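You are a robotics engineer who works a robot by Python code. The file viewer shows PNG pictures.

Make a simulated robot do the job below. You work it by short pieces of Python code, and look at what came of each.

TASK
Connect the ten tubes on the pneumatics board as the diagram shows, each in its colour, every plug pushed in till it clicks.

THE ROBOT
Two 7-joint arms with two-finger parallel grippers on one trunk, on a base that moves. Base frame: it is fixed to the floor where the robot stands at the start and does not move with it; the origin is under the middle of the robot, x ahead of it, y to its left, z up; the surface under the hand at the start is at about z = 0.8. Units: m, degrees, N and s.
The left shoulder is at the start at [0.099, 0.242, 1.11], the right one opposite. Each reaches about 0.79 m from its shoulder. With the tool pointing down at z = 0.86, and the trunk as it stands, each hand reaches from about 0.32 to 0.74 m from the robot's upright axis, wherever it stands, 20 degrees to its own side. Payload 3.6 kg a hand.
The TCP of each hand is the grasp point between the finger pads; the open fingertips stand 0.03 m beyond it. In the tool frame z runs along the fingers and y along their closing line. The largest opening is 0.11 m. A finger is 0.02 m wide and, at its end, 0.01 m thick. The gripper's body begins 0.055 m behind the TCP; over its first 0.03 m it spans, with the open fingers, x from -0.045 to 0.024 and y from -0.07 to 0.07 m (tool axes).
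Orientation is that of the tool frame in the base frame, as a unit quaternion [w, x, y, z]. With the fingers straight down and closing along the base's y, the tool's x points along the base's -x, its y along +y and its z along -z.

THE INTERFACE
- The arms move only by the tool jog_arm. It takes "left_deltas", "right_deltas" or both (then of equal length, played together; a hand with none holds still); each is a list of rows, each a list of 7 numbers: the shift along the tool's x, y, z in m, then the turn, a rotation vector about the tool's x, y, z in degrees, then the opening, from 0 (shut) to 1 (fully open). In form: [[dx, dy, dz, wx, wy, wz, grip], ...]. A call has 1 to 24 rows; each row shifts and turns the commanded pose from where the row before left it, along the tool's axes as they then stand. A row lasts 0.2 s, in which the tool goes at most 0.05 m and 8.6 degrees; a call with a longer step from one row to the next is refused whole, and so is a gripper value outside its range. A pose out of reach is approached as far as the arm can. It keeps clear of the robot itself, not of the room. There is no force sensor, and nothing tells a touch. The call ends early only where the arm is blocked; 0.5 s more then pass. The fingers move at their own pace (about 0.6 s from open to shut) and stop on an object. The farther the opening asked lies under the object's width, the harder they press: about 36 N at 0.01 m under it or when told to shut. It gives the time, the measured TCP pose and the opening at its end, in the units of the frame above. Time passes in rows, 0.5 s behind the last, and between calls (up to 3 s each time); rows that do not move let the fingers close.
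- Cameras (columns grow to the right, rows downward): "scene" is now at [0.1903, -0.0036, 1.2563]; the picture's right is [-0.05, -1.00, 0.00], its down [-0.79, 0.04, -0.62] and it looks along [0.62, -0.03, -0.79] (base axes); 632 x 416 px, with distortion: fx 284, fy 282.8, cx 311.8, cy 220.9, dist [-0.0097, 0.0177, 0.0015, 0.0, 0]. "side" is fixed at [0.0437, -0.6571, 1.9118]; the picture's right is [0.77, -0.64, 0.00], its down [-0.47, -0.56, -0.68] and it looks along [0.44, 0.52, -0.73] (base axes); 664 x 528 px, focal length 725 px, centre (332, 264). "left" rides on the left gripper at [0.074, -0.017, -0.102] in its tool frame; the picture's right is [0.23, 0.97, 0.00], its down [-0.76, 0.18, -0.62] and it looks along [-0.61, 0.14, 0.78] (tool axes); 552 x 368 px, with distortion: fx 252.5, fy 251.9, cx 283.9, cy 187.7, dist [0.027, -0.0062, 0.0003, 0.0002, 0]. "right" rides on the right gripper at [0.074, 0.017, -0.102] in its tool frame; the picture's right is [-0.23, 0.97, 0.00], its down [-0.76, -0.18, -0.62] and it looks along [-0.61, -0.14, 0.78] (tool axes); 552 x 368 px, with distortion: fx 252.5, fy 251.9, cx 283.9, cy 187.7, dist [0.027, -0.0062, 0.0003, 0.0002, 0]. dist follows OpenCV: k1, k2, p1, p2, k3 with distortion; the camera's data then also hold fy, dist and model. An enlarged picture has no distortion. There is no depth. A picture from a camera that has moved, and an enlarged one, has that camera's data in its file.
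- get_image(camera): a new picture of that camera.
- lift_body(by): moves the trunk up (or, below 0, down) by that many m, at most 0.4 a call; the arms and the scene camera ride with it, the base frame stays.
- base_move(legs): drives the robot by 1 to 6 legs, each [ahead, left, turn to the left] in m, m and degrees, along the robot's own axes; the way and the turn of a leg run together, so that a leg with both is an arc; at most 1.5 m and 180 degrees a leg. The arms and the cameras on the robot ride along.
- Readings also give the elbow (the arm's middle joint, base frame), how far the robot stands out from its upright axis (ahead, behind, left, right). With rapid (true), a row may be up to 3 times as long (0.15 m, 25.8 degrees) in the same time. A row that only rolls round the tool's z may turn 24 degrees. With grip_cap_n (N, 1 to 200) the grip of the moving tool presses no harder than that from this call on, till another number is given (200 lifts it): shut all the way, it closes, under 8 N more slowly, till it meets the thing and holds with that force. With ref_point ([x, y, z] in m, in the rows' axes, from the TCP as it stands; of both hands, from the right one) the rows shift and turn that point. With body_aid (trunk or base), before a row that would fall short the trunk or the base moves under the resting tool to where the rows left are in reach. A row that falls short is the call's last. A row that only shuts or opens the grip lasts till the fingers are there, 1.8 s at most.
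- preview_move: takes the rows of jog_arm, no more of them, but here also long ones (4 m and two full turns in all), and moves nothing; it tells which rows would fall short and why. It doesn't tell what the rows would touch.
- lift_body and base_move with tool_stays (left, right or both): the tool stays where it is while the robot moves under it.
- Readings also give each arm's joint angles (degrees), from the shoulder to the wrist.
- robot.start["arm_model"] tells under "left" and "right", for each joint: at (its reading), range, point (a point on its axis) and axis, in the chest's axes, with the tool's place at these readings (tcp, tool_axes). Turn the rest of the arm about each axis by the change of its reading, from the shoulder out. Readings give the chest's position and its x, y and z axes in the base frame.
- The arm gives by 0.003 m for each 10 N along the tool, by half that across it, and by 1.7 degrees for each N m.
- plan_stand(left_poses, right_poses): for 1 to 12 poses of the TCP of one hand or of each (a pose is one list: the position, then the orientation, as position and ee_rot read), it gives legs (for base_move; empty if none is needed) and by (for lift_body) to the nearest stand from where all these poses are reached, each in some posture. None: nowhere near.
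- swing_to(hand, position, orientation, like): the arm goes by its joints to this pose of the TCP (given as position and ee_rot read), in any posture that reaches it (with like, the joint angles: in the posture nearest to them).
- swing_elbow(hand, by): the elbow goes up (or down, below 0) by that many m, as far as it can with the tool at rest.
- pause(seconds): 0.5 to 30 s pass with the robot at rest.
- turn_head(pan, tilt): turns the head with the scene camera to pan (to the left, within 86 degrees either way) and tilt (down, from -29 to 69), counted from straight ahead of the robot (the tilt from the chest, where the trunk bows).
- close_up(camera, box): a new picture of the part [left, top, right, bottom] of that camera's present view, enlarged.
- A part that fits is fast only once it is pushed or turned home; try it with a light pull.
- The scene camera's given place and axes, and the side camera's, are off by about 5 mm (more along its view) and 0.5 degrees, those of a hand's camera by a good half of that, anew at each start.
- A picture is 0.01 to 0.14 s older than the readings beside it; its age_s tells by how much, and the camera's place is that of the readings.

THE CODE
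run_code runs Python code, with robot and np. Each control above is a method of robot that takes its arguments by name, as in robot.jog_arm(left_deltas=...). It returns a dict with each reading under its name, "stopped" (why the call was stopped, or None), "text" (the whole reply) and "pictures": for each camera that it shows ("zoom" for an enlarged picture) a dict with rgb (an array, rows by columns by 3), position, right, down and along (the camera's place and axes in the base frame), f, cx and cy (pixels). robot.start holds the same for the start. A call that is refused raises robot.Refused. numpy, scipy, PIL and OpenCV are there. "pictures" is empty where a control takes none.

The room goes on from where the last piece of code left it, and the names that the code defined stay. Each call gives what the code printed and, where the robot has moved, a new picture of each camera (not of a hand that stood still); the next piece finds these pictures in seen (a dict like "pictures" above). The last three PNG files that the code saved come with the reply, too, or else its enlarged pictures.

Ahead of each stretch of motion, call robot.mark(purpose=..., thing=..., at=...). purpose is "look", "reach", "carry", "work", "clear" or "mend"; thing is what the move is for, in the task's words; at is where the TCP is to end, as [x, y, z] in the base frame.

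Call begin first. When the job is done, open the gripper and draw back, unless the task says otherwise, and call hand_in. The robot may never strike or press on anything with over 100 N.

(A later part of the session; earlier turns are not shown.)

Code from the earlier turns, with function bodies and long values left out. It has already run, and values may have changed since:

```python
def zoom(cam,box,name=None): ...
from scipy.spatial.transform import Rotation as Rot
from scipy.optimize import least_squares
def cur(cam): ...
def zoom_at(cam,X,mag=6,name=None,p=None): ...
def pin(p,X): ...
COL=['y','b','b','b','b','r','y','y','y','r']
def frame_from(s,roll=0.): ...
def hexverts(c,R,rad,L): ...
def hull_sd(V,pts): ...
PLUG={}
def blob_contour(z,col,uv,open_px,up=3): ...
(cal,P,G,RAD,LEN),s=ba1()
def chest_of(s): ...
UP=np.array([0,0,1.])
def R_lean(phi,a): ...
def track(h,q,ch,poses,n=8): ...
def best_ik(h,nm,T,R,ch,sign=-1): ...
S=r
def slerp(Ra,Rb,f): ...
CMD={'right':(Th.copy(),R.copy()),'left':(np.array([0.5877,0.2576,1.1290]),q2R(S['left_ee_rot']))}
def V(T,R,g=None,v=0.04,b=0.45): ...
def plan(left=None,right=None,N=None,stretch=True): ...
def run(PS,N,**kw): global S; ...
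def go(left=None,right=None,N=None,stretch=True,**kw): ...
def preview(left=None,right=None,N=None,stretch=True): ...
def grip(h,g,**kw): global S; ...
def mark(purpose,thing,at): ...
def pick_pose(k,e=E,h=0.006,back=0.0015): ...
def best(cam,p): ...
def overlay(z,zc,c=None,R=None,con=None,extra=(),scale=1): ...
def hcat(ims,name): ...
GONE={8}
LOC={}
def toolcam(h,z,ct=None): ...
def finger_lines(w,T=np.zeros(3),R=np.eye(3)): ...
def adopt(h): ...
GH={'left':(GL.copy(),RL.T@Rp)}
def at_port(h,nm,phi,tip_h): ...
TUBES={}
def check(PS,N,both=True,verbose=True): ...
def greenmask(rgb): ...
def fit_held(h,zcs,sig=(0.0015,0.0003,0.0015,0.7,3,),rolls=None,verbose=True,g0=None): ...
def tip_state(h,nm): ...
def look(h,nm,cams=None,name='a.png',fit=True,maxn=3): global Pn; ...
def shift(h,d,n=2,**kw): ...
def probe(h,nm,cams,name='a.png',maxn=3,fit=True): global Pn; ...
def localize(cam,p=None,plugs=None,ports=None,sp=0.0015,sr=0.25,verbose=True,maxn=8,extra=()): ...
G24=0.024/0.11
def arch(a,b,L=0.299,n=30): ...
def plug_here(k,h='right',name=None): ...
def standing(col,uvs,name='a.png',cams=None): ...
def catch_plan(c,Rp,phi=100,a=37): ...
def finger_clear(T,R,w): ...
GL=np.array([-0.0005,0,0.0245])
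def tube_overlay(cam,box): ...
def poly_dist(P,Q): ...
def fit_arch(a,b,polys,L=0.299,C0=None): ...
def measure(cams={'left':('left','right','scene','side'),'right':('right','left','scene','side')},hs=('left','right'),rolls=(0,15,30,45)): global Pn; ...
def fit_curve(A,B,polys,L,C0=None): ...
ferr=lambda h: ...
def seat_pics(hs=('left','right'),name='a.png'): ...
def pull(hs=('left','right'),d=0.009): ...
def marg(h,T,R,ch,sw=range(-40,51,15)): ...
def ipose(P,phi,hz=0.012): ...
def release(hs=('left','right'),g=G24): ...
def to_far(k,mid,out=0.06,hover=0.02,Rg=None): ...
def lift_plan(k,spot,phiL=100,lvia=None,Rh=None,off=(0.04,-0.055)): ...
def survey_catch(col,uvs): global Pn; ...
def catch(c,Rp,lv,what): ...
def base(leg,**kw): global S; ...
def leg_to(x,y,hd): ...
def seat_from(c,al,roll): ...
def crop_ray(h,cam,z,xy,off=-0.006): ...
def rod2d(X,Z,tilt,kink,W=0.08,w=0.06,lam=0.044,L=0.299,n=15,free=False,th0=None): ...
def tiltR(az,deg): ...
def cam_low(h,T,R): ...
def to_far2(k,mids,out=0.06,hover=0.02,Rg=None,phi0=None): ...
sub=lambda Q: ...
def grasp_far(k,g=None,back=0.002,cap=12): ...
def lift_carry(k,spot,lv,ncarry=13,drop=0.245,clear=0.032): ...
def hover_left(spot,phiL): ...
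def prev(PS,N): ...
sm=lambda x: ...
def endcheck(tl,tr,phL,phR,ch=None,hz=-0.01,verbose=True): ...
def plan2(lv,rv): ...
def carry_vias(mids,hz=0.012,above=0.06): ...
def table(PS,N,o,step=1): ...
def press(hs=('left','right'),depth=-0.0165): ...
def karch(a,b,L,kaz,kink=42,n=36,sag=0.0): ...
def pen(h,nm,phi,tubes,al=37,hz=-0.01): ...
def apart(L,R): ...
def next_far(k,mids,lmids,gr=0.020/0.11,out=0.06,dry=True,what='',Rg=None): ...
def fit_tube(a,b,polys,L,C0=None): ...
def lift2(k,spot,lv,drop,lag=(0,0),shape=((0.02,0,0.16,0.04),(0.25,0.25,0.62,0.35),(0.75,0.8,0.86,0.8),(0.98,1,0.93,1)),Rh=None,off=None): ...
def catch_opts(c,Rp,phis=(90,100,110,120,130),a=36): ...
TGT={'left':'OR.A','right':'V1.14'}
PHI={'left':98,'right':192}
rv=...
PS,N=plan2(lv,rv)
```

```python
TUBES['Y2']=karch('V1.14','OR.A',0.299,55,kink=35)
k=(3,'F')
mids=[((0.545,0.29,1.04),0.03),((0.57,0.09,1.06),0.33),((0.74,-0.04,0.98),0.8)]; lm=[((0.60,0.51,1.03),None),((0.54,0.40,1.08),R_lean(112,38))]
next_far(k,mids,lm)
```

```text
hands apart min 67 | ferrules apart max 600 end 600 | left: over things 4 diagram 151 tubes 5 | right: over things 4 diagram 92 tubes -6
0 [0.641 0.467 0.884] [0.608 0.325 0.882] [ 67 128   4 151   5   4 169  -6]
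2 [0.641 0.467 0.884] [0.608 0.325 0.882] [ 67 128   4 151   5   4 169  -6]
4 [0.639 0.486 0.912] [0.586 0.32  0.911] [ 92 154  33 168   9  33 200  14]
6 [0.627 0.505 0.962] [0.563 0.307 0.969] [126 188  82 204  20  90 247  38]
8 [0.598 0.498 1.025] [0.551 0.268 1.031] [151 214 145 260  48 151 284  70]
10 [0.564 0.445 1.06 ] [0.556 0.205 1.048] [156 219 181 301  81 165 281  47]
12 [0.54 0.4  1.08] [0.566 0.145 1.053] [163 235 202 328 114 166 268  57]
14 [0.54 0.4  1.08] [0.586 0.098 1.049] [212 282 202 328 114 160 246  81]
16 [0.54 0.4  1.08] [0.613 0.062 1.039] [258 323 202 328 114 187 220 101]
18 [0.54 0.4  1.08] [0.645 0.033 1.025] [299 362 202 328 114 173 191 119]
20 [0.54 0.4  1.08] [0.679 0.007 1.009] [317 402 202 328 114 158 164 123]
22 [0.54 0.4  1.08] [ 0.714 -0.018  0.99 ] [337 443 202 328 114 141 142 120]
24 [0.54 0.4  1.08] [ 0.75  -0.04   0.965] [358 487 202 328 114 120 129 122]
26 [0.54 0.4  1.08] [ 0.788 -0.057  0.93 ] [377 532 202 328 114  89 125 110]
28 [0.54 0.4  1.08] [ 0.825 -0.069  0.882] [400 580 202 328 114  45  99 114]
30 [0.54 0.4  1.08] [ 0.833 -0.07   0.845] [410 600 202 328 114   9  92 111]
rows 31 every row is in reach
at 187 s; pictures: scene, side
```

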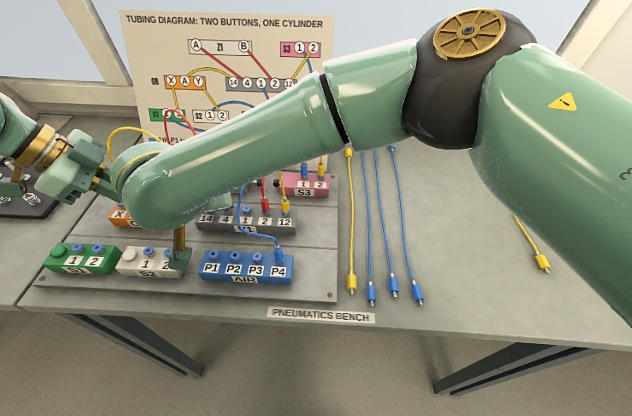

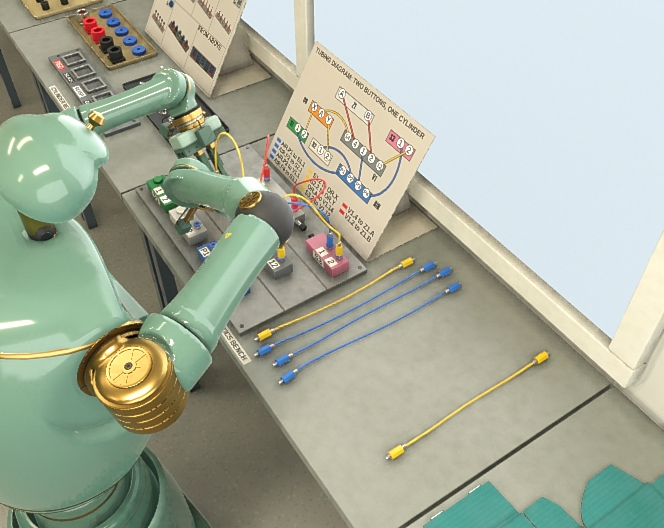

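```python
g=next_far(k,mids,lm,dry=False,what='far plug of a blue tube')
zs=zoom('scene',[90,90,290,260]); zd=zoom('side',[170,110,330,260]); hcat([zs['rgb'],zd['rgb']],'b.png'); cs,cd=best('scene',zs),best('side',zd); pl_=cur('left')
```

```text
rows 7 t 189.1
left: at [0.6281, 0.5053, 0.9601] off [ 0.7  0.2 -1.5] mm 0.52 deg w 0.0204 q [  79   56  -49   82  140 -113  -25] elbow [0.3391, 0.6524, 1.044]
right: at [0.563, 0.3079, 0.9717] off [0.4 0.5 2.8] mm 0.27 deg w 0.0204 q [ 125  -10 -106   95   96  -87  126] elbow [0.4707, 0.0095, 1.2112]
rows 24 t 194.4
left: at [0.5415, 0.3969, 1.0821] off [ 1.5 -3.1  2.1] mm 0.50 deg w 0.0204 q [ 90  64 -49 116 140 -99  13] elbow [0.3095, 0.6756, 1.0854]
right: at [0.8324, -0.0681, 0.8435] off [-0.2  2.2 -1.8] mm 0.32 deg w 0.0235 q [ 101   32 -115   74   48  -51  -78] elbow [0.475, -0.2132, 1.0845]
right seen [(3, 'F'), (1, 'F')] dropped [] rms 0.14 
   true-cmd mm [ 1.1  0.9 -2.3] deg [ 0.03 -0.02 -0.07]
(3, 'F') moved mm [-0.1 -0. ] deg -0.1 inl 0.97
at 194 s; pictures: scene, right, left, side, a.png, b.png
```

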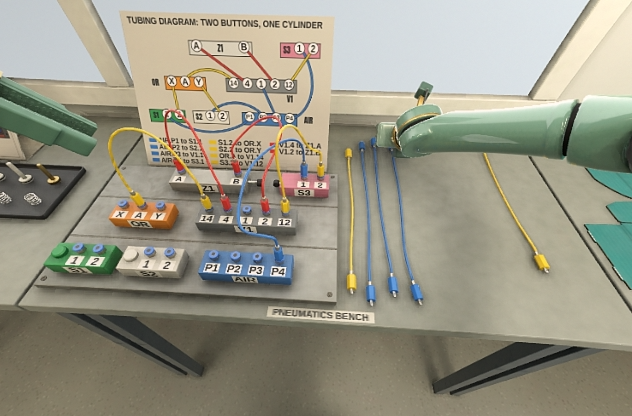

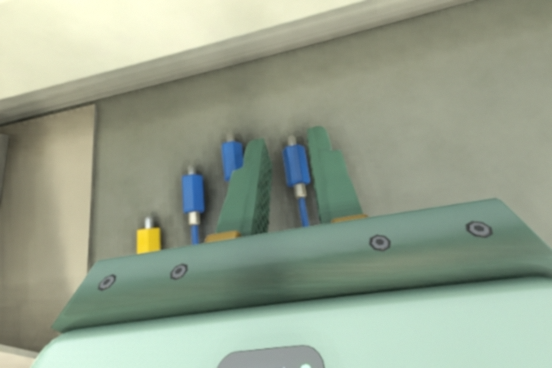

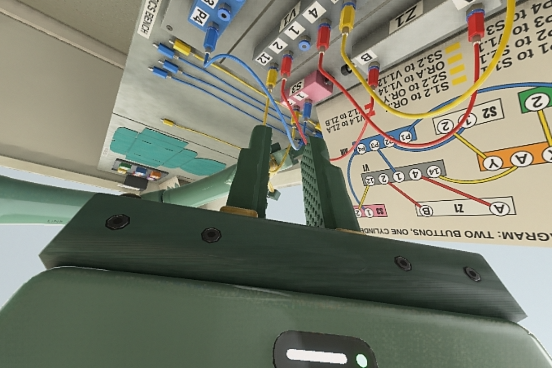

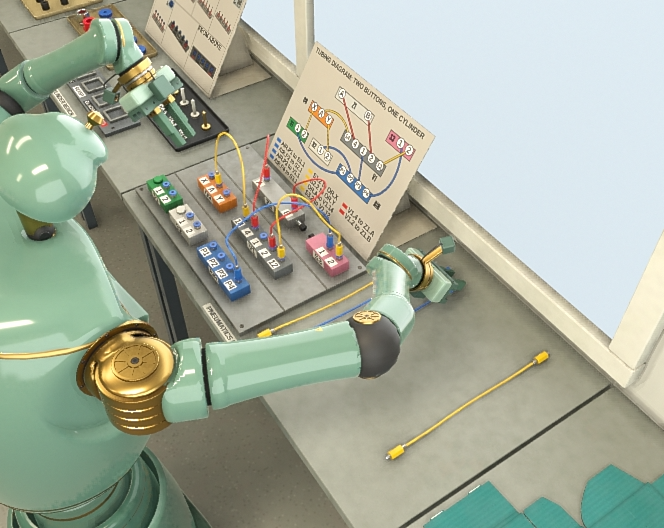

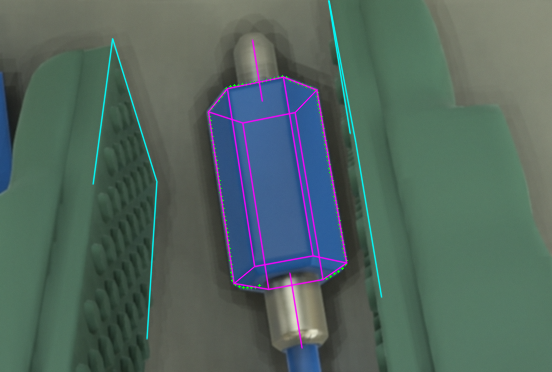

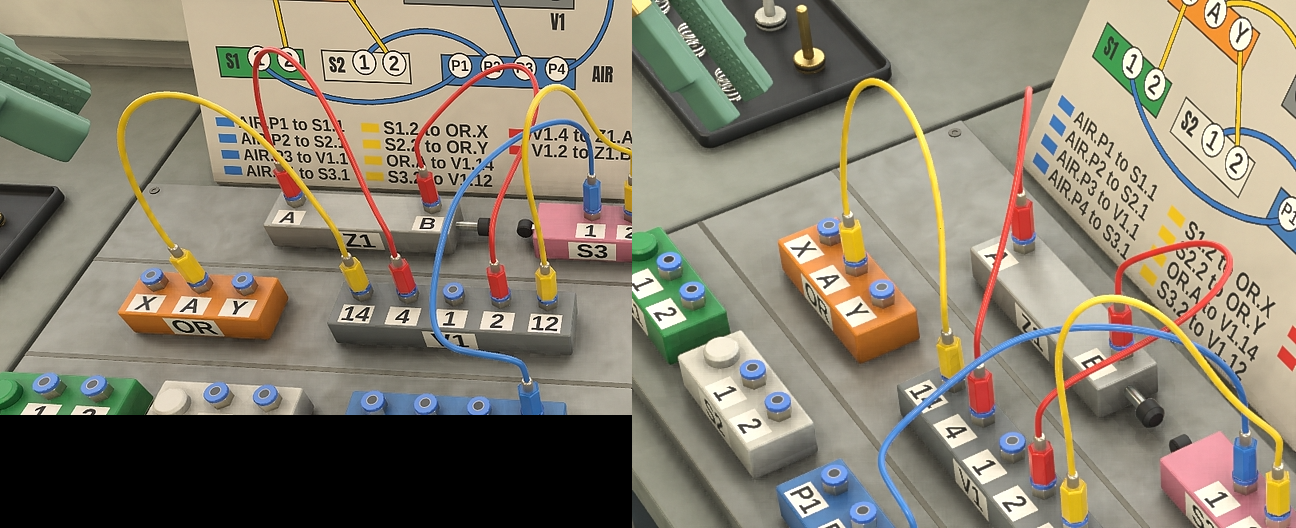

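```python
Y2p=[(cs,[(342,240),(320,205),(280,165),(235,125),(195,102),(160,94),(132,103),(121,135),(128,180),(148,220),(170,242)]),
     (cd,sub([(943,315),(941,260),(937,200),(922,140),(900,98),(872,81),(851,95),(843,150),(846,205)])),
     (best('left',pl_),[(344,40),(352,65),(385,95),(425,108),(465,98),(497,60),(512,15)])]
TUBES['Y2']=fit_tube('V1.14','OR.A',Y2p,0.299,TUBES['Y2'][2:-2]); print(np.round(TUBES['Y2'][::5],3))
segs=[s for C in TUBES.values() for s in zip(C[:-1],C[1:])]
hcat([overlay(zs,cs,extra=segs),overlay(zd,cd,extra=segs)],'b.png')
mark('reach','far plug of a blue tube',pick_pose(k)[0]); grasp_far(k,g)
spot=(0.505,-0.07); hv=hover_left(spot,115); lv=[V((0.48,0.16,1.04),hv['R']),hv]
PS,N=lift2(k,spot,lv,0.295,lag=(0.005,-0.005)); o=check(PS,N); table(PS,N,o,2); prev(PS,N)
```

```text
[[0.629 0.329 0.862]
 [0.629 0.329 0.901]
 [0.637 0.339 0.927]
 [0.647 0.355 0.949]
 [0.657 0.373 0.969]
 [0.663 0.396 0.986]
 [0.661 0.422 0.997]
 [0.657 0.446 0.983]
 [0.653 0.458 0.957]
 [0.649 0.463 0.929]
 [0.643 0.461 0.901]
 [0.643 0.457 0.862]]
rows 3 t 195.5
right: at [0.832, -0.0702, 0.8261] off [-0.   0.1  0.8] mm 0.33 deg w 0.0235 q [  99   32 -115   73   46  -50  -76] elbow [0.4786, -0.2147, 1.0744]
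grip None 196.6
right: at [0.83, -0.0688, 0.8275] off [-2.   1.5  2.2] mm 0.38 deg w 0.014 q [  99   32 -115   73   46  -50  -76] elbow [0.4786, -0.2147, 1.0744]
right seat [-4.61 -0.03 26.94] alpha 38.0 yaw -0.1 roll -3 shift s,y,n [-1.09 -0.03 -0.13] scores [80, 80, 79, 66] [138] view offs [-0.  0.]
hands apart min 171 | ferrules apart max 593 end 242 | left: over things 84 diagram 293 tubes 97 | right: over things 1 diagram 92 tubes 110
0 [0.537 0.388 1.078] [ 0.831 -0.07   0.838] [401 593 200 328 115   1  92 110]
2 [0.526 0.342 1.07 ] [ 0.818 -0.073  0.892] [349 532 192 330 131  54 106 118]
4 [0.514 0.296 1.063] [ 0.788 -0.082  0.962] [313 465 184 332 118 120 146 153]
6 [0.503 0.25  1.055] [ 0.749 -0.094  1.017] [298 405 176 334 105 172 192 199]
8 [0.493 0.204 1.044] [ 0.702 -0.109  1.052] [281 352 165 332  97 204 238 238]
10 [0.486 0.159 1.028] [ 0.652 -0.124  1.078] [256 305 150 326 104 229 288 277]
12 [0.481 0.115 1.008] [ 0.602 -0.138  1.1  ] [218 267 130 315 109 251 340 305]
14 [0.48  0.074 0.984] [ 0.564 -0.147  1.113] [189 244 143 303 109 265 377 325]
16 [0.48  0.034 0.957] [ 0.55  -0.15   1.125] [178 236 117 295 123 277 393 335]
18 [ 0.48  -0.007  0.931] [ 0.547 -0.15   1.135] [175 239  90 293 134 287 399 339]
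rows 20 every row is in reach
at 197 s; pictures: scene, right, side, b.png, a.png
```

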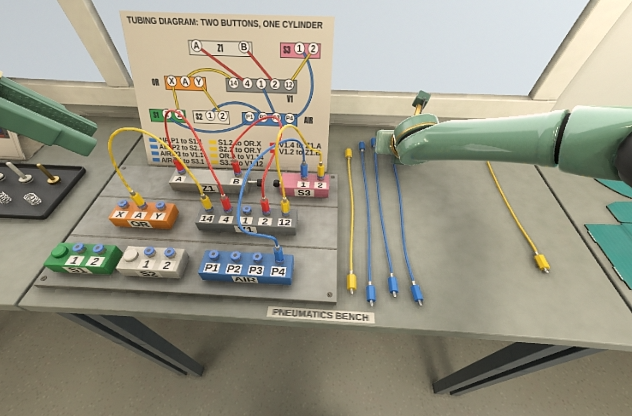

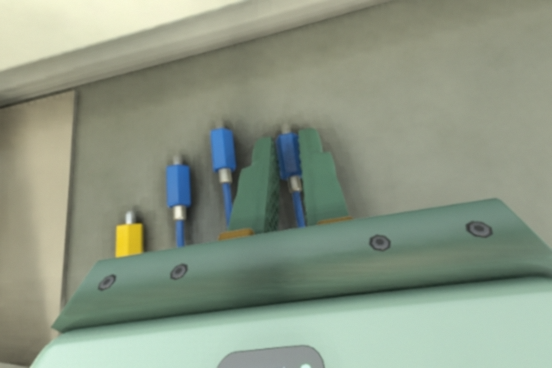

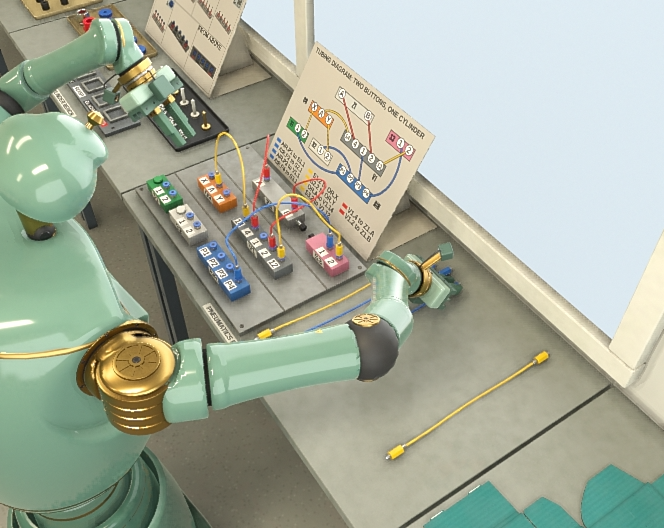

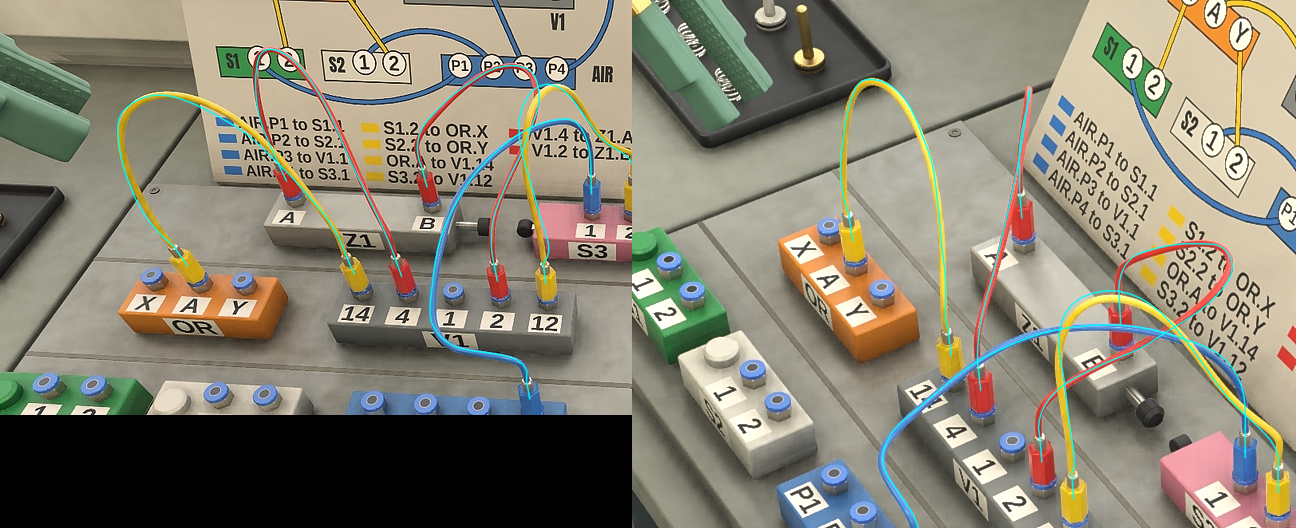

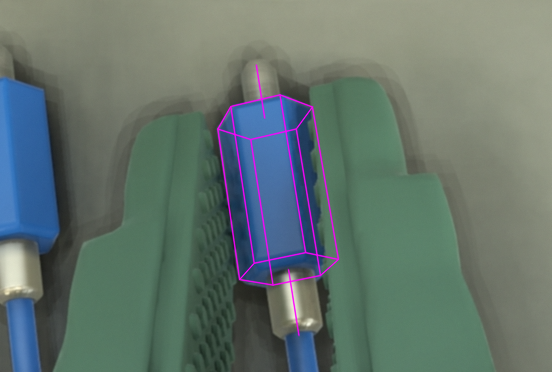

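```python
def lift3(k,spot,lv,drop,lag=(0,0),phi1=-128,a1=6,r=0.083,shape=((0.02,0,0.16,0.0,0.06),(0.25,0.25,0.62,0.28,0.5),(0.75,0.8,0.86,0.78,0.88),(0.98,1,0.93,1,1))):
    T0,R0=CMD['right']; g0=GH['right'][0]; c0=T0+R0@g0
    phi0=np.degrees(np.arctan2(R0[1,2],R0[0,2])); a0=-np.degrees(np.arccos(-R0[2,2]))
    cE=np.r_[np.array(spot)+r*np.array([np.cos(np.radians(phi1)),np.sin(np.radians(phi1))])+lag,0.82+drop]; d=cE-c0
    def via(fx,fy,fz,f,fa,**kw):
        R=R_lean(phi0+(phi1-phi0)*f,a0+(a1-a0)*fa); return V(c0+d*[fx,fy,fz]-R@g0,R,**kw)
    rv=[via(*s,v=v) for s,v in zip(shape,(0.025,0.04,0.04,0.022))]+[via(1,1,1,1,1,v=0.005)]
    return plan(lv,rv)
def qtrack(PS,h,step=3,ch=None):
    idx=list(range(step-1,len(PS[h])-1,step))+[len(PS[h])-1]
    return track(h,np.radians(S[h+'_joint angles']),ch or chest_of(S),[(str(i),PS[h][i][0],PS[h][i][1]) for i in idx],n=4)
spot=(0.565,-0.072); hv=hover_left(spot,120); lv=[V((0.50,0.16,1.04),hv['R']),hv]
PS,N=lift3(k,spot,lv,0.295,lag=(0.008,-0.003)); o=check(PS,N); table(PS,N,o,2); prev(PS,N); q=qtrack(PS,'right'); best_ik('right','end',*PS['right'][-1][:2],chest_of(S))
q=qtrack(PS,'left',7)
print([ (j['range']) for j in robot.start['arm_model']['right']['joints']] if 'joints' in robot.start['arm_model']['right'] else robot.start['arm_model']['right'].keys())
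```

```text
hands apart min 137 | ferrules apart max 594 end 231 | left: over things 84 diagram 249 tubes 80 | right: over things 1 diagram 92 tubes 111
0 [0.538 0.39  1.078] [ 0.831 -0.07   0.838] [402 594 200 327 113   1  92 111]
2 [0.532 0.351 1.072] [ 0.819 -0.072  0.892] [353 536 194 326 125  53 102 117]
4 [0.525 0.312 1.065] [ 0.795 -0.078  0.951] [317 475 187 325 123 110 124 142]
6 [0.519 0.273 1.059] [ 0.767 -0.085  1.   ] [305 421 181 324 107 157 152 180]
8 [0.513 0.235 1.051] [ 0.732 -0.094  1.033] [294 372 173 321  89 189 183 207]
10 [0.51  0.196 1.041] [ 0.694 -0.105  1.056] [277 327 163 315  80 211 220 234]
12 [0.509 0.158 1.028] [ 0.654 -0.116  1.075] [243 286 150 306  84 229 261 265]
14 [0.51  0.122 1.012] [ 0.613 -0.127  1.092] [206 253 134 292  91 247 308 295]
16 [0.515 0.087 0.993] [ 0.57  -0.137  1.108] [181 231 141 277  83 262 361 317]
18 [0.521 0.054 0.972] [ 0.535 -0.144  1.119] [168 221 132 263  87 274 405 335]
20 [0.528 0.02  0.951] [ 0.521 -0.146  1.13 ] [147 221 110 254 101 285 422 345]
22 [ 0.534 -0.013  0.929] [ 0.518 -0.146  1.139] [137 228  89 249 116 294 428 349]
rows 24 right hand would fall short: row 24 (row 24: joint 1, 5 at its end (1 is at the shoulder); short by 0.004 m and 0.0 degrees; another posture of the arm reaches the last pose; with body_aid the robot looks for a place from which the rows are in reach)
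  2          err   0.0 margin   40 q [ 95  36 -93  78  62 -71 -88] elbow [ 0.47 -0.23  1.07]
  5          err   0.0 margin   57 q [ 103   34  -83   77   92 -105  -71] elbow [ 0.47 -0.22  1.11]
  8          err   0.0 margin   41 q [ 114   35  -88   76  120 -123  -43] elbow [ 0.47 -0.23  1.16]
  11         err   0.0 margin   24 q [ 126   42  -98   84  140 -127  -17] elbow [ 0.43 -0.26  1.2 ]
  14         err   0.0 margin   10 q [ 135   51 -102   93  154 -128    8] elbow [ 0.39 -0.3   1.22]
  17         err   0.0 margin    3 q [ 141   62 -100  106  161 -130   35] elbow [ 0.34 -0.34  1.21]
  20         err   9.9 margin    0 q [ 145   66  -99  111  164 -132   48] elbow [ 0.32 -0.35  1.2 ]
  23         err  23.5 margin    0 q [ 150   65 -103  110  164 -132   47] elbow [ 0.32 -0.35  1.22]
right end      none
  6          err   0.0 margin   16 q [ 96  49 -60 128 120 -90  39] elbow [0.38 0.63 1.09]
  13         err   0.0 margin   16 q [ 99  25 -73 125  99 -87  62] elbow [0.45 0.52 1.1 ]
  20         err   0.0 margin   23 q [ 93   4 -82 106  82 -83  63] elbow [0.48 0.41 1.05]
  23         err   0.0 margin   20 q [ 90  -3 -84  96  78 -79  60] elbow [0.47 0.37 1.04]
dict_keys(['at', 'range', 'point', 'axis', 'slides', 'tcp', 'tool_axes'])
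at 197 s; pictures: scene, side
```

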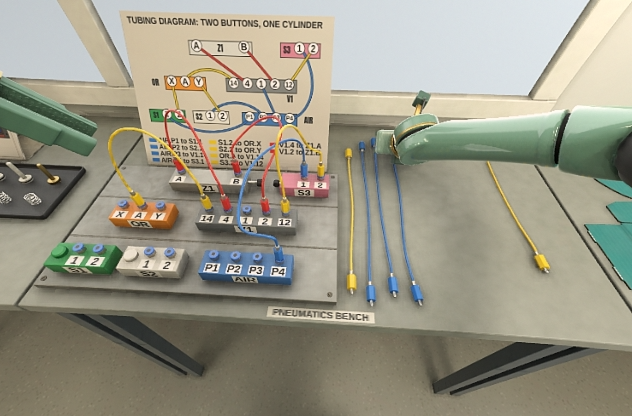

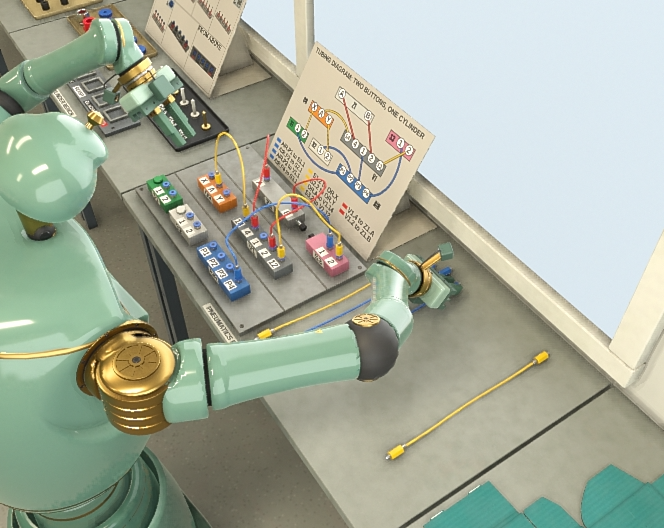

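```python
ch=chest_of(S); print(np.round(robot.start['arm_model']['right']['range']))
for spot in[(0.565,-0.072),(0.62,-0.078)]:
  for a1 in(6,12,18,24):
    row=[]
    for phi1 in(-90,-110,-130,-150,-170):
        R=R_lean(phi1,a1); cE=np.r_[np.array(spot)+0.085*np.array([np.cos(np.radians(phi1)),np.sin(np.radians(phi1))]),1.115]
        row.append(marg('right',cE-R@GH['right'][0],R,ch,range(-60,51,15)))
    print(spot,a1,row)
for spot in[(0.565,-0.072),(0.62,-0.078)]:
    for phi in(110,120,130):
        RL=R_lean(phi,38); print(spot,phi,marg('left',np.array([*spot,0.82])-RL@GL,RL,ch))
```

```text
[[ -66.  170.]
 [ -23.  147.]
 [-147.  147.]
 [   2.  144.]
 [-164.  164.]
 [-164.  164.]
 [-172.  172.]]
(0.565, -0.072) 6 [-1, -1, -1, -1, -1]
(0.565, -0.072) 12 [-1, -1, 1, 4, 4]
(0.565, -0.072) 18 [-1, 0, 3, 8, 11]
(0.565, -0.072) 24 [-1, 1, 8, 14, 9]
(0.62, -0.078) 6 [-1, 0, 2, 3, 3]
(0.62, -0.078) 12 [-1, 2, 5, 7, 8]
(0.62, -0.078) 18 [-1, 3, 9, 12, 14]
(0.62, -0.078) 24 [-1, 4, 12, 17, 17]
(0.565, -0.072) 110 13
(0.565, -0.072) 120 12
(0.565, -0.072) 130 10
(0.62, -0.078) 110 8
(0.62, -0.078) 120 8
(0.62, -0.078) 130 7
at 197 s; pictures: none, as the robot has not moved
```

```python
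spot=(0.51,-0.07); hv=hover_left(spot,122); lv=[V((0.48,0.16,1.04),hv['R']),hv]
PS,N=lift2(k,spot,lv,0.295,lag=(0.005,-0.003)); o=check(PS,N); prev(PS,N); q=qtrack(PS,'right',7)
mark('carry','blue tube',PS['right'][-1][0]); run(PS,N)
```

```text
hands apart min 165 | ferrules apart max 593 end 242 | left: over things 84 diagram 294 tubes 97 | right: over things 1 diagram 92 tubes 110
rows 20 every row is in reach
  6          err   0.0 margin   42 q [108  48 -87  97  86 -91 -54] elbow [ 0.43 -0.29  1.13]
  13         err   0.0 margin   25 q [ 121   72  -77  119  126 -108   -1] elbow [ 0.32 -0.37  1.15]
  19         err   0.0 margin   23 q [ 123   75  -72  121  137 -115   10] elbow [ 0.31 -0.37  1.15]
rows 20 t 201.6
left: at [0.4791, -0.0178, 0.9243] off [0.1 2.5 0.1] mm 0.56 deg w 0.0401 q [ 88  -4 -85 107  75 -88  75] elbow [0.4699, 0.3626, 1.029]
right: at [0.5527, -0.1487, 1.1388] off [ 0.9 -0.7  1.6] mm 0.29 deg w 0.0001 q [ 150   75 -103  120  136 -104    3] elbow [0.2841, -0.3753, 1.1842]
at 202 s; pictures: scene, right, left, side
```

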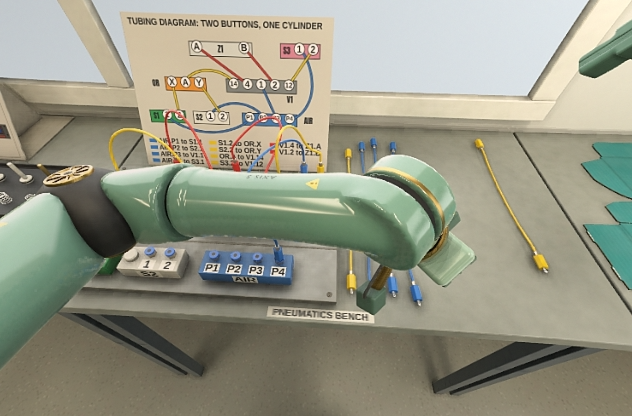

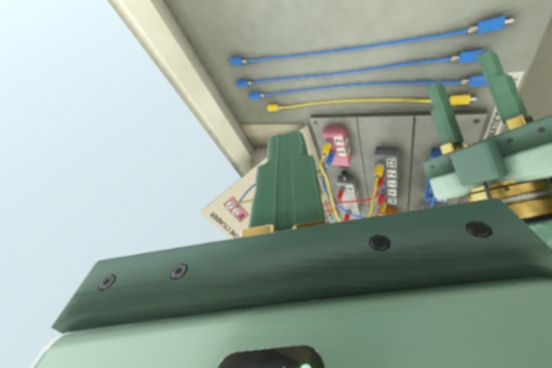

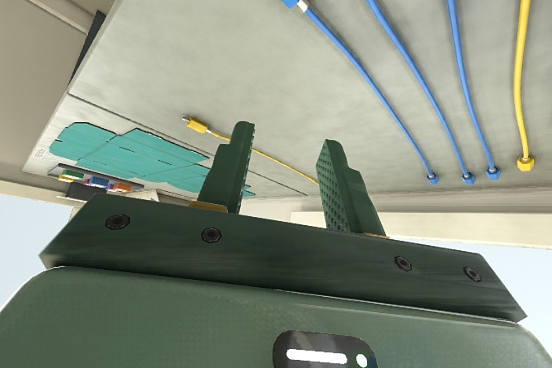

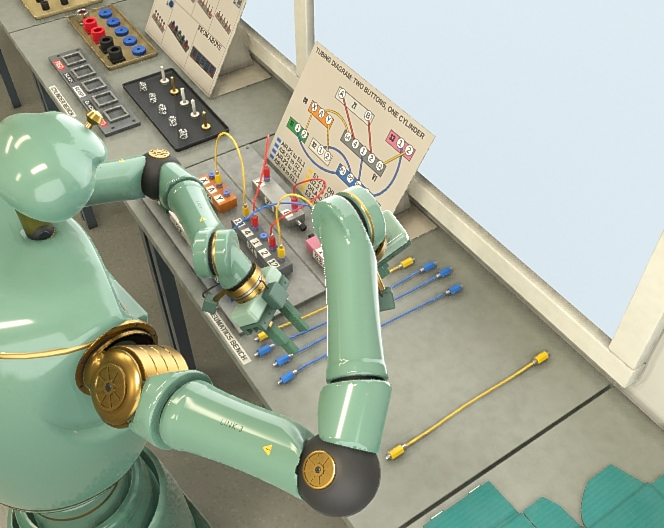

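```python
GONE.discard(3)
for h in('left','right'): localize(h,maxn=5,plugs=[k_ for k_ in PLUG if k_[0] in(0,1,2,7)]); adopt(h)
zs_=[]
for cam in('right','left','side'):
    p=cur(cam); z=zoom_at(cam,PLUG[(3,'F')]['c'],6,p=best(cam,p)); zs_.append(overlay(z,best(cam,z),PLUG[(3,'F')]['c'],frame_from(PLUG[(3,'F')]['s'])))
hcat(zs_,'a.png')
g=plug_here((3,'F'),name='b.png'); gN=plug_here((3,'N'),name='c.png'); print(g,gN)
```

```text
left seen [(7, 'N'), (0, 'F')] dropped [] rms 0.03 
   true-cmd mm [-0.5  0.1 -1.7] deg [ 0.08  0.22 -0.02]
right seen [(2, 'N'), (0, 'N'), (2, 'F'), (0, 'F'), (1, 'F')] dropped [] rms 0.31 
   true-cmd mm [-0.2 -0.5  0.8] deg [-0.04 -0.06 -0.05]
(3, 'F') moved mm [-2.  -4.2] deg -3.8 inl 1.0
(3, 'N') moved mm [-0.9  1. ] deg 4.6 inl 0.91
{'c': array([ 0.8494, -0.0766,  0.8049]), 's': array([ 0.9838, -0.1793,  0.    ])} {'c': array([ 0.4607, -0.0282,  0.8049]), 's': array([-0.9996,  0.0298,  0.    ])}
at 202 s; pictures: a.png, b.png, c.png
```

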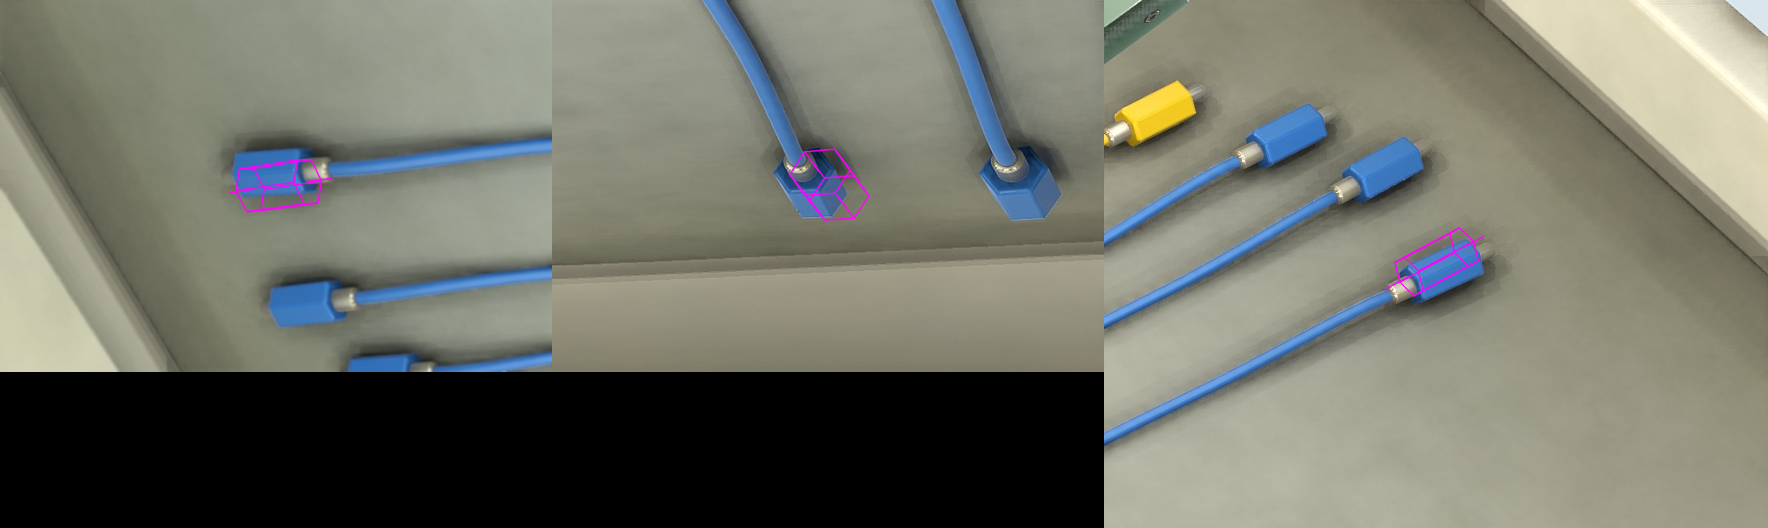

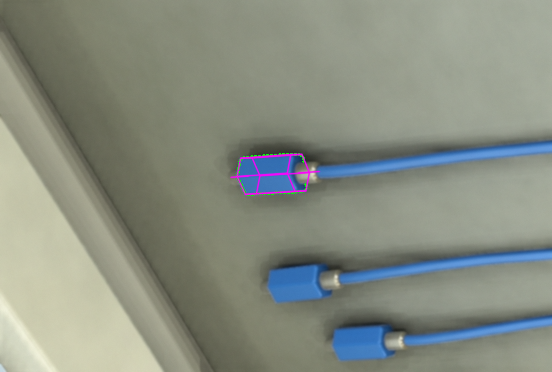

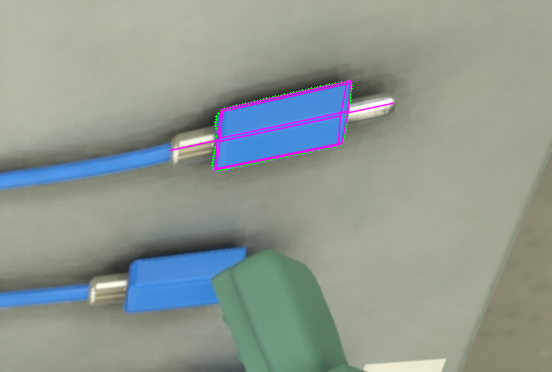

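```python
PLUG[(3,'F')]=g; PLUG[(3,'N')]=gN
T,R=pick_pose(k); T0,R0=CMD['right']
rv=[V((0.70,-0.11,1.03),slerp(R0,R,0.55),g=G24),V(T+UP*0.06-R[:,2]*0.01,R),V(T+UP*0.02,R,v=0.025)]
PS,N=plan(right=rv); o=check(PS,N); prev(PS,N); q=qtrack(PS,'right',6)
mark('mend','far plug of the blue tube that slipped',rv[-1]['T']); run(PS,N)
localize('right',maxn=5,plugs=[k_ for k_ in PLUG if k_[0] in(0,1,2,7)]); adopt('right'); g=plug_here(k,name='a.png')
```

```text
hands apart min 100 | ferrules apart max 359 end 359 | left: over things 82 diagram 295 tubes 145 | right: over things 9 diagram 91 tubes 110
rows 16 every row is in reach
  5          err   0.0 margin   25 q [ 115   60  -85  113  104 -102  -29] elbow [ 0.38 -0.33  1.15]
  11         err   0.0 margin   35 q [ 93  42 -85  91  61 -82 -74] elbow [ 0.45 -0.26  1.07]
  15         err   0.0 margin   57 q [ 83  34 -84  74  43 -66 -88] elbow [ 0.46 -0.22  1.02]
rows 16 t 205.4
right: at [0.8306, -0.0699, 0.8448] off [-0.1  3.3 -0.5] mm 0.29 deg w 0.0243 q [ 100   32 -112   75   50  -57  -74] elbow [0.4762, -0.2119, 1.0777]
right seen [(2, 'F'), (1, 'F')] dropped [] rms 0.25 
   true-cmd mm [ 0.3  3.  -0.8] deg [0.1  0.03 0.02]
(3, 'F') moved mm [-0.   0.1] deg -0.4 inl 0.97
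at 205 s; pictures: scene, right, side, a.png
```

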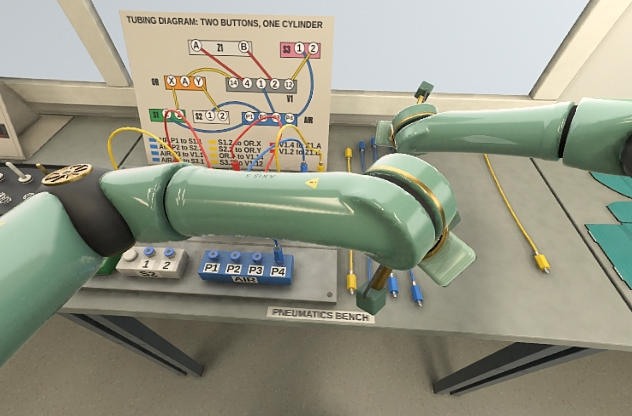

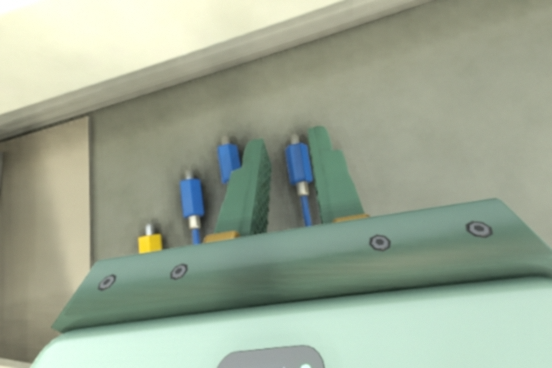

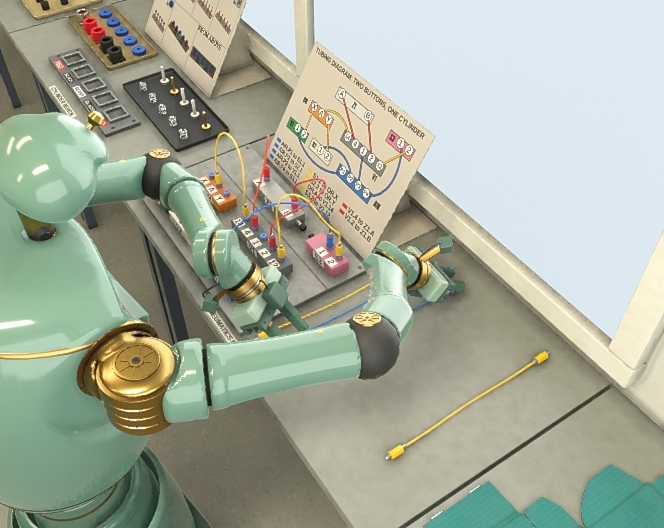

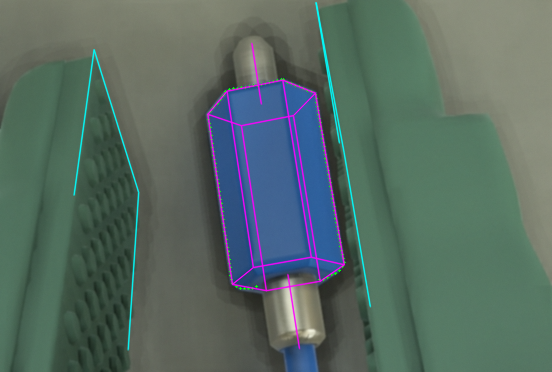

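```python
def plug_in_tool(k,h='right',name=None):
    """free fit of a lying plug in the hand's own camera"""
    g=PLUG[k]; T,R=CMD[h]; c0=R.T@(g['c']-T); Rp=R.T@frame_from(g['s'])
    z=zoom_at(h,c0,5,p=toolcam(h,cur(h))); zc=toolcam(h,z); d=(c0-zc['position'])@zc['along']
    con=blob_contour(z,COL[k[0]],pin(zc,c0)[0],0.009*z['f']/d)
    def res(x): return hull_sd(pin(zc,hexverts(c0+R.T@x[:3],Rot.from_rotvec(R.T@UP*x[3]).as_matrix()@Rp,RAD,LEN)),con)
    s=least_squares(res,np.zeros(4),x_scale=[.001]*3+[.02],loss='soft_l1',f_scale=2); s=least_squares(res,s.x,x_scale=[.001]*3+[.02],loss='cauchy',f_scale=1.5)
    print('plug seen off (world mm)',np.round(s.x[:3]*1000,1),round(np.degrees(s.x[3]),1),'inl',round(float(np.mean(np.abs(s.fun)<2)),2))
    if name: hcat([overlay(z,zc,c0+R.T@s.x[:3],Rp,con,extra=finger_lines(S[h+'_width']))],name)
    return s.x
x=plug_in_tool(k)
PLUG[k]=g; T,R=pick_pose(k,h=0.0075,back=0.002)
mark('mend','far plug of the blue tube that slipped',T)
go(right=[V(T+UP*0.012,R,v=0.012,b=0.3),V(T,R,v=0.007)])
localize('right',maxn=5,plugs=[k_ for k_ in PLUG if k_[0] in(0,1,2,3,7)]); x=plug_in_tool(k,name='a.png')
```

```text
plug seen off (world mm) [ 0.   0.1 -0.1] -0.4 inl 0.96
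rows 4 t 206.3
right: at [0.8282, -0.0741, 0.8268] off [-2.  -1.2  3. ] mm 0.38 deg w 0.0242 q [  97   32 -112   73   47  -56  -73] elbow [0.4792, -0.2097, 1.0677]
right seen [(3, 'F'), (2, 'F'), (1, 'F')] dropped [] rms 0.84 
   true-cmd mm [-0.7 -0.7  2. ] deg [ 0.05 -0.03 -0.17]
plug seen off (world mm) [ 1.1  0.8 -3.2] -0.0 inl 0.93
at 206 s; pictures: scene, right, side, a.png
```

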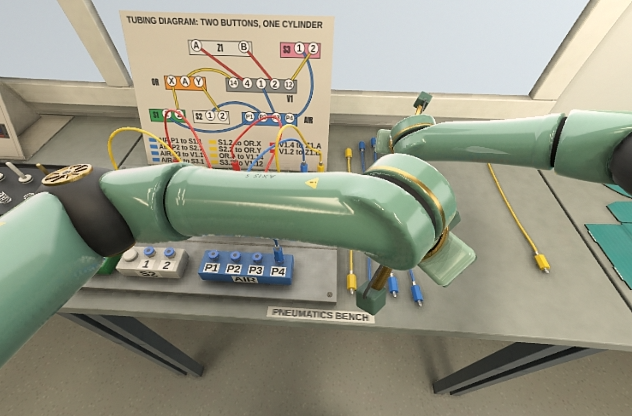

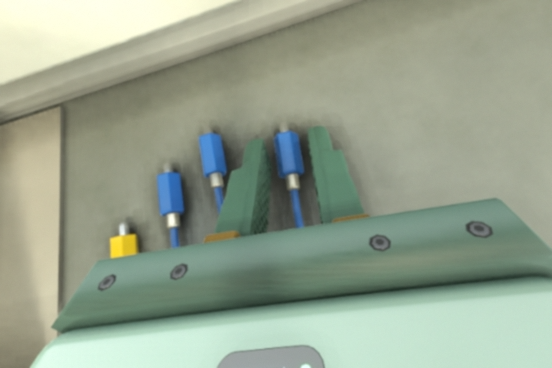

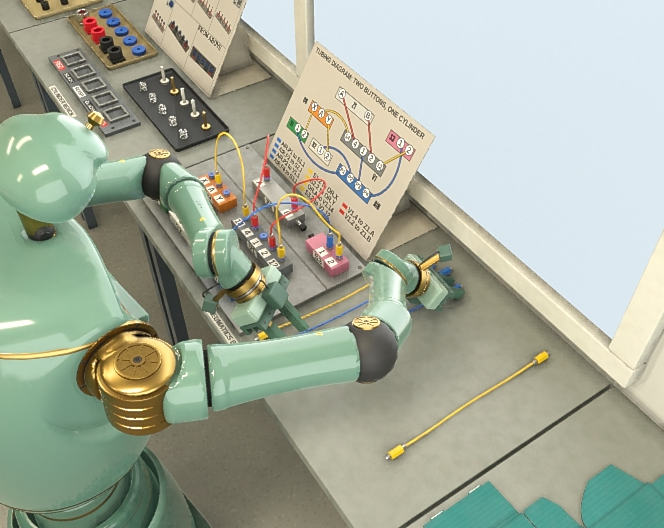

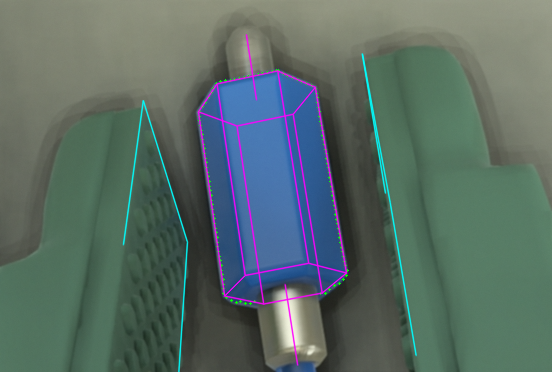

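```python
def close_far(k,cap=20,name='a.png'):
    grip('right',0.0,grip_cap_n=cap); T,R=CMD['right']; L=localize('right',maxn=4,plugs=[k_ for k_ in PLUG if k_[0] not in GONE and k_[0]!=k[0]])
    Rp=frame_from(PLUG[k]['s']); dz=np.clip(L['T'][2]-T[2],0,0.003); GH['right']=(R.T@(PLUG[k]['c']-T-UP*dz),R.T@Rp); GONE.add(k[0]); LOC['right']['d']=np.zeros(6)
    z=zoom_at('right',GH['right'][0],4,p=toolcam('right',cur('right')))
    GH['right']=fit_held('right',[dict(best('right',z),own=True)],sig=(0.0015,0.0003,0.0007,0.7,0.7),rolls=[0,-15,15,30])
    z6=zoom_at('right',GH['right'][0],6,p=toolcam('right',cur('right')))
    hcat([overlay(z,toolcam('right',z),*GH['right']),z6['rgb']],name)
close_far(k)
```

```text
grip None 207.6
right: at [0.8283, -0.0742, 0.8267] off [-1.9 -1.3  2.9] mm 0.06 deg w 0.0136 q [  97   31 -112   73   47  -56  -73] elbow [0.4763, -0.2117, 1.0645]
right seen [(2, 'F'), (1, 'F')] dropped [] rms 0.08 
   true-cmd mm [ 0.3 -0.3  0.6] deg [ 0.01 -0.02 -0.03]
right seat [-3.33  0.04 27.18] alpha 38.0 yaw 0.1 roll -5 shift s,y,n [-0.11  0.04 -0.07] scores [75, 75, 73, 59] [130] view offs [ 0. -0.]
at 208 s; pictures: scene, right, side, a.png
```

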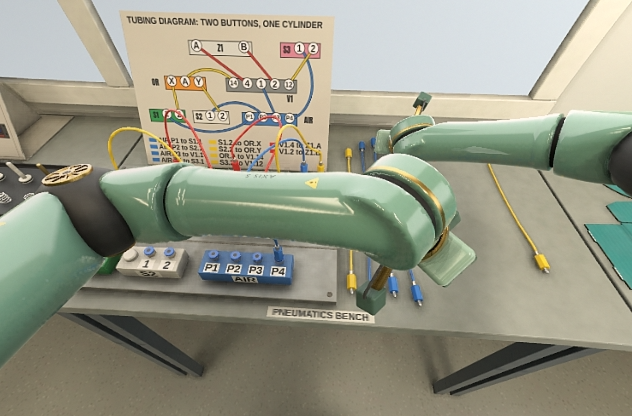

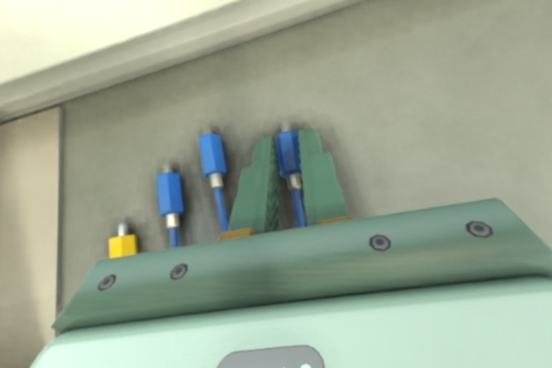

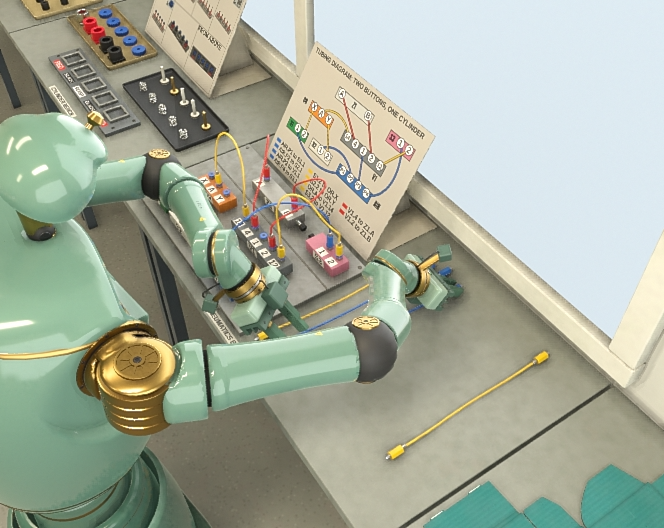

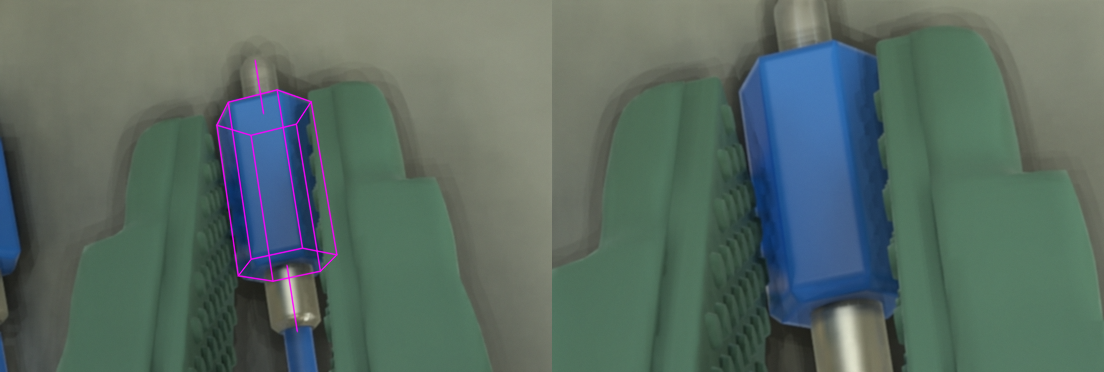

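```python
def look_held(h='right',name='a.png'):
    z=zoom_at(h,GH[h][0],4,p=toolcam(h,cur(h)))
    GH[h]=fit_held(h,[dict(best(h,z),own=True)],sig=(0.0015,0.0003,0.0007,0.7,0.7),rolls=[0,-15,15,30])
    z6=zoom_at(h,GH[h][0],6,p=toolcam(h,cur(h))); hcat([overlay(z,toolcam(h,z),*GH[h]),z6['rgb']],name)
mark('carry','blue tube',[0.552,-0.148,1.137])
T,R=CMD['right']
run({'right':[(T+UP*d_-PLUG[k]['s']*d_*0.1,R,0.0) for d_ in(0.004,0.014,0.03)]},3,grip_cap_n=14); look_held()
```

```text
rows 3 t 208.7
right: at [0.826, -0.0732, 0.8538] off [-1.3 -0.9  0. ] mm 0.33 deg w 0.0138 q [ 101   33 -113   77   51  -59  -74] elbow [0.4742, -0.2136, 1.0868]
right seat [-3.53  0.05 27.29] alpha 37.9 yaw -0.1 roll -4 shift s,y,n [-0.04  0.05  0.22] scores [61, 61, 60, 48] [129] view offs [0. 0.]
at 209 s; pictures: scene, right, side, a.png
```

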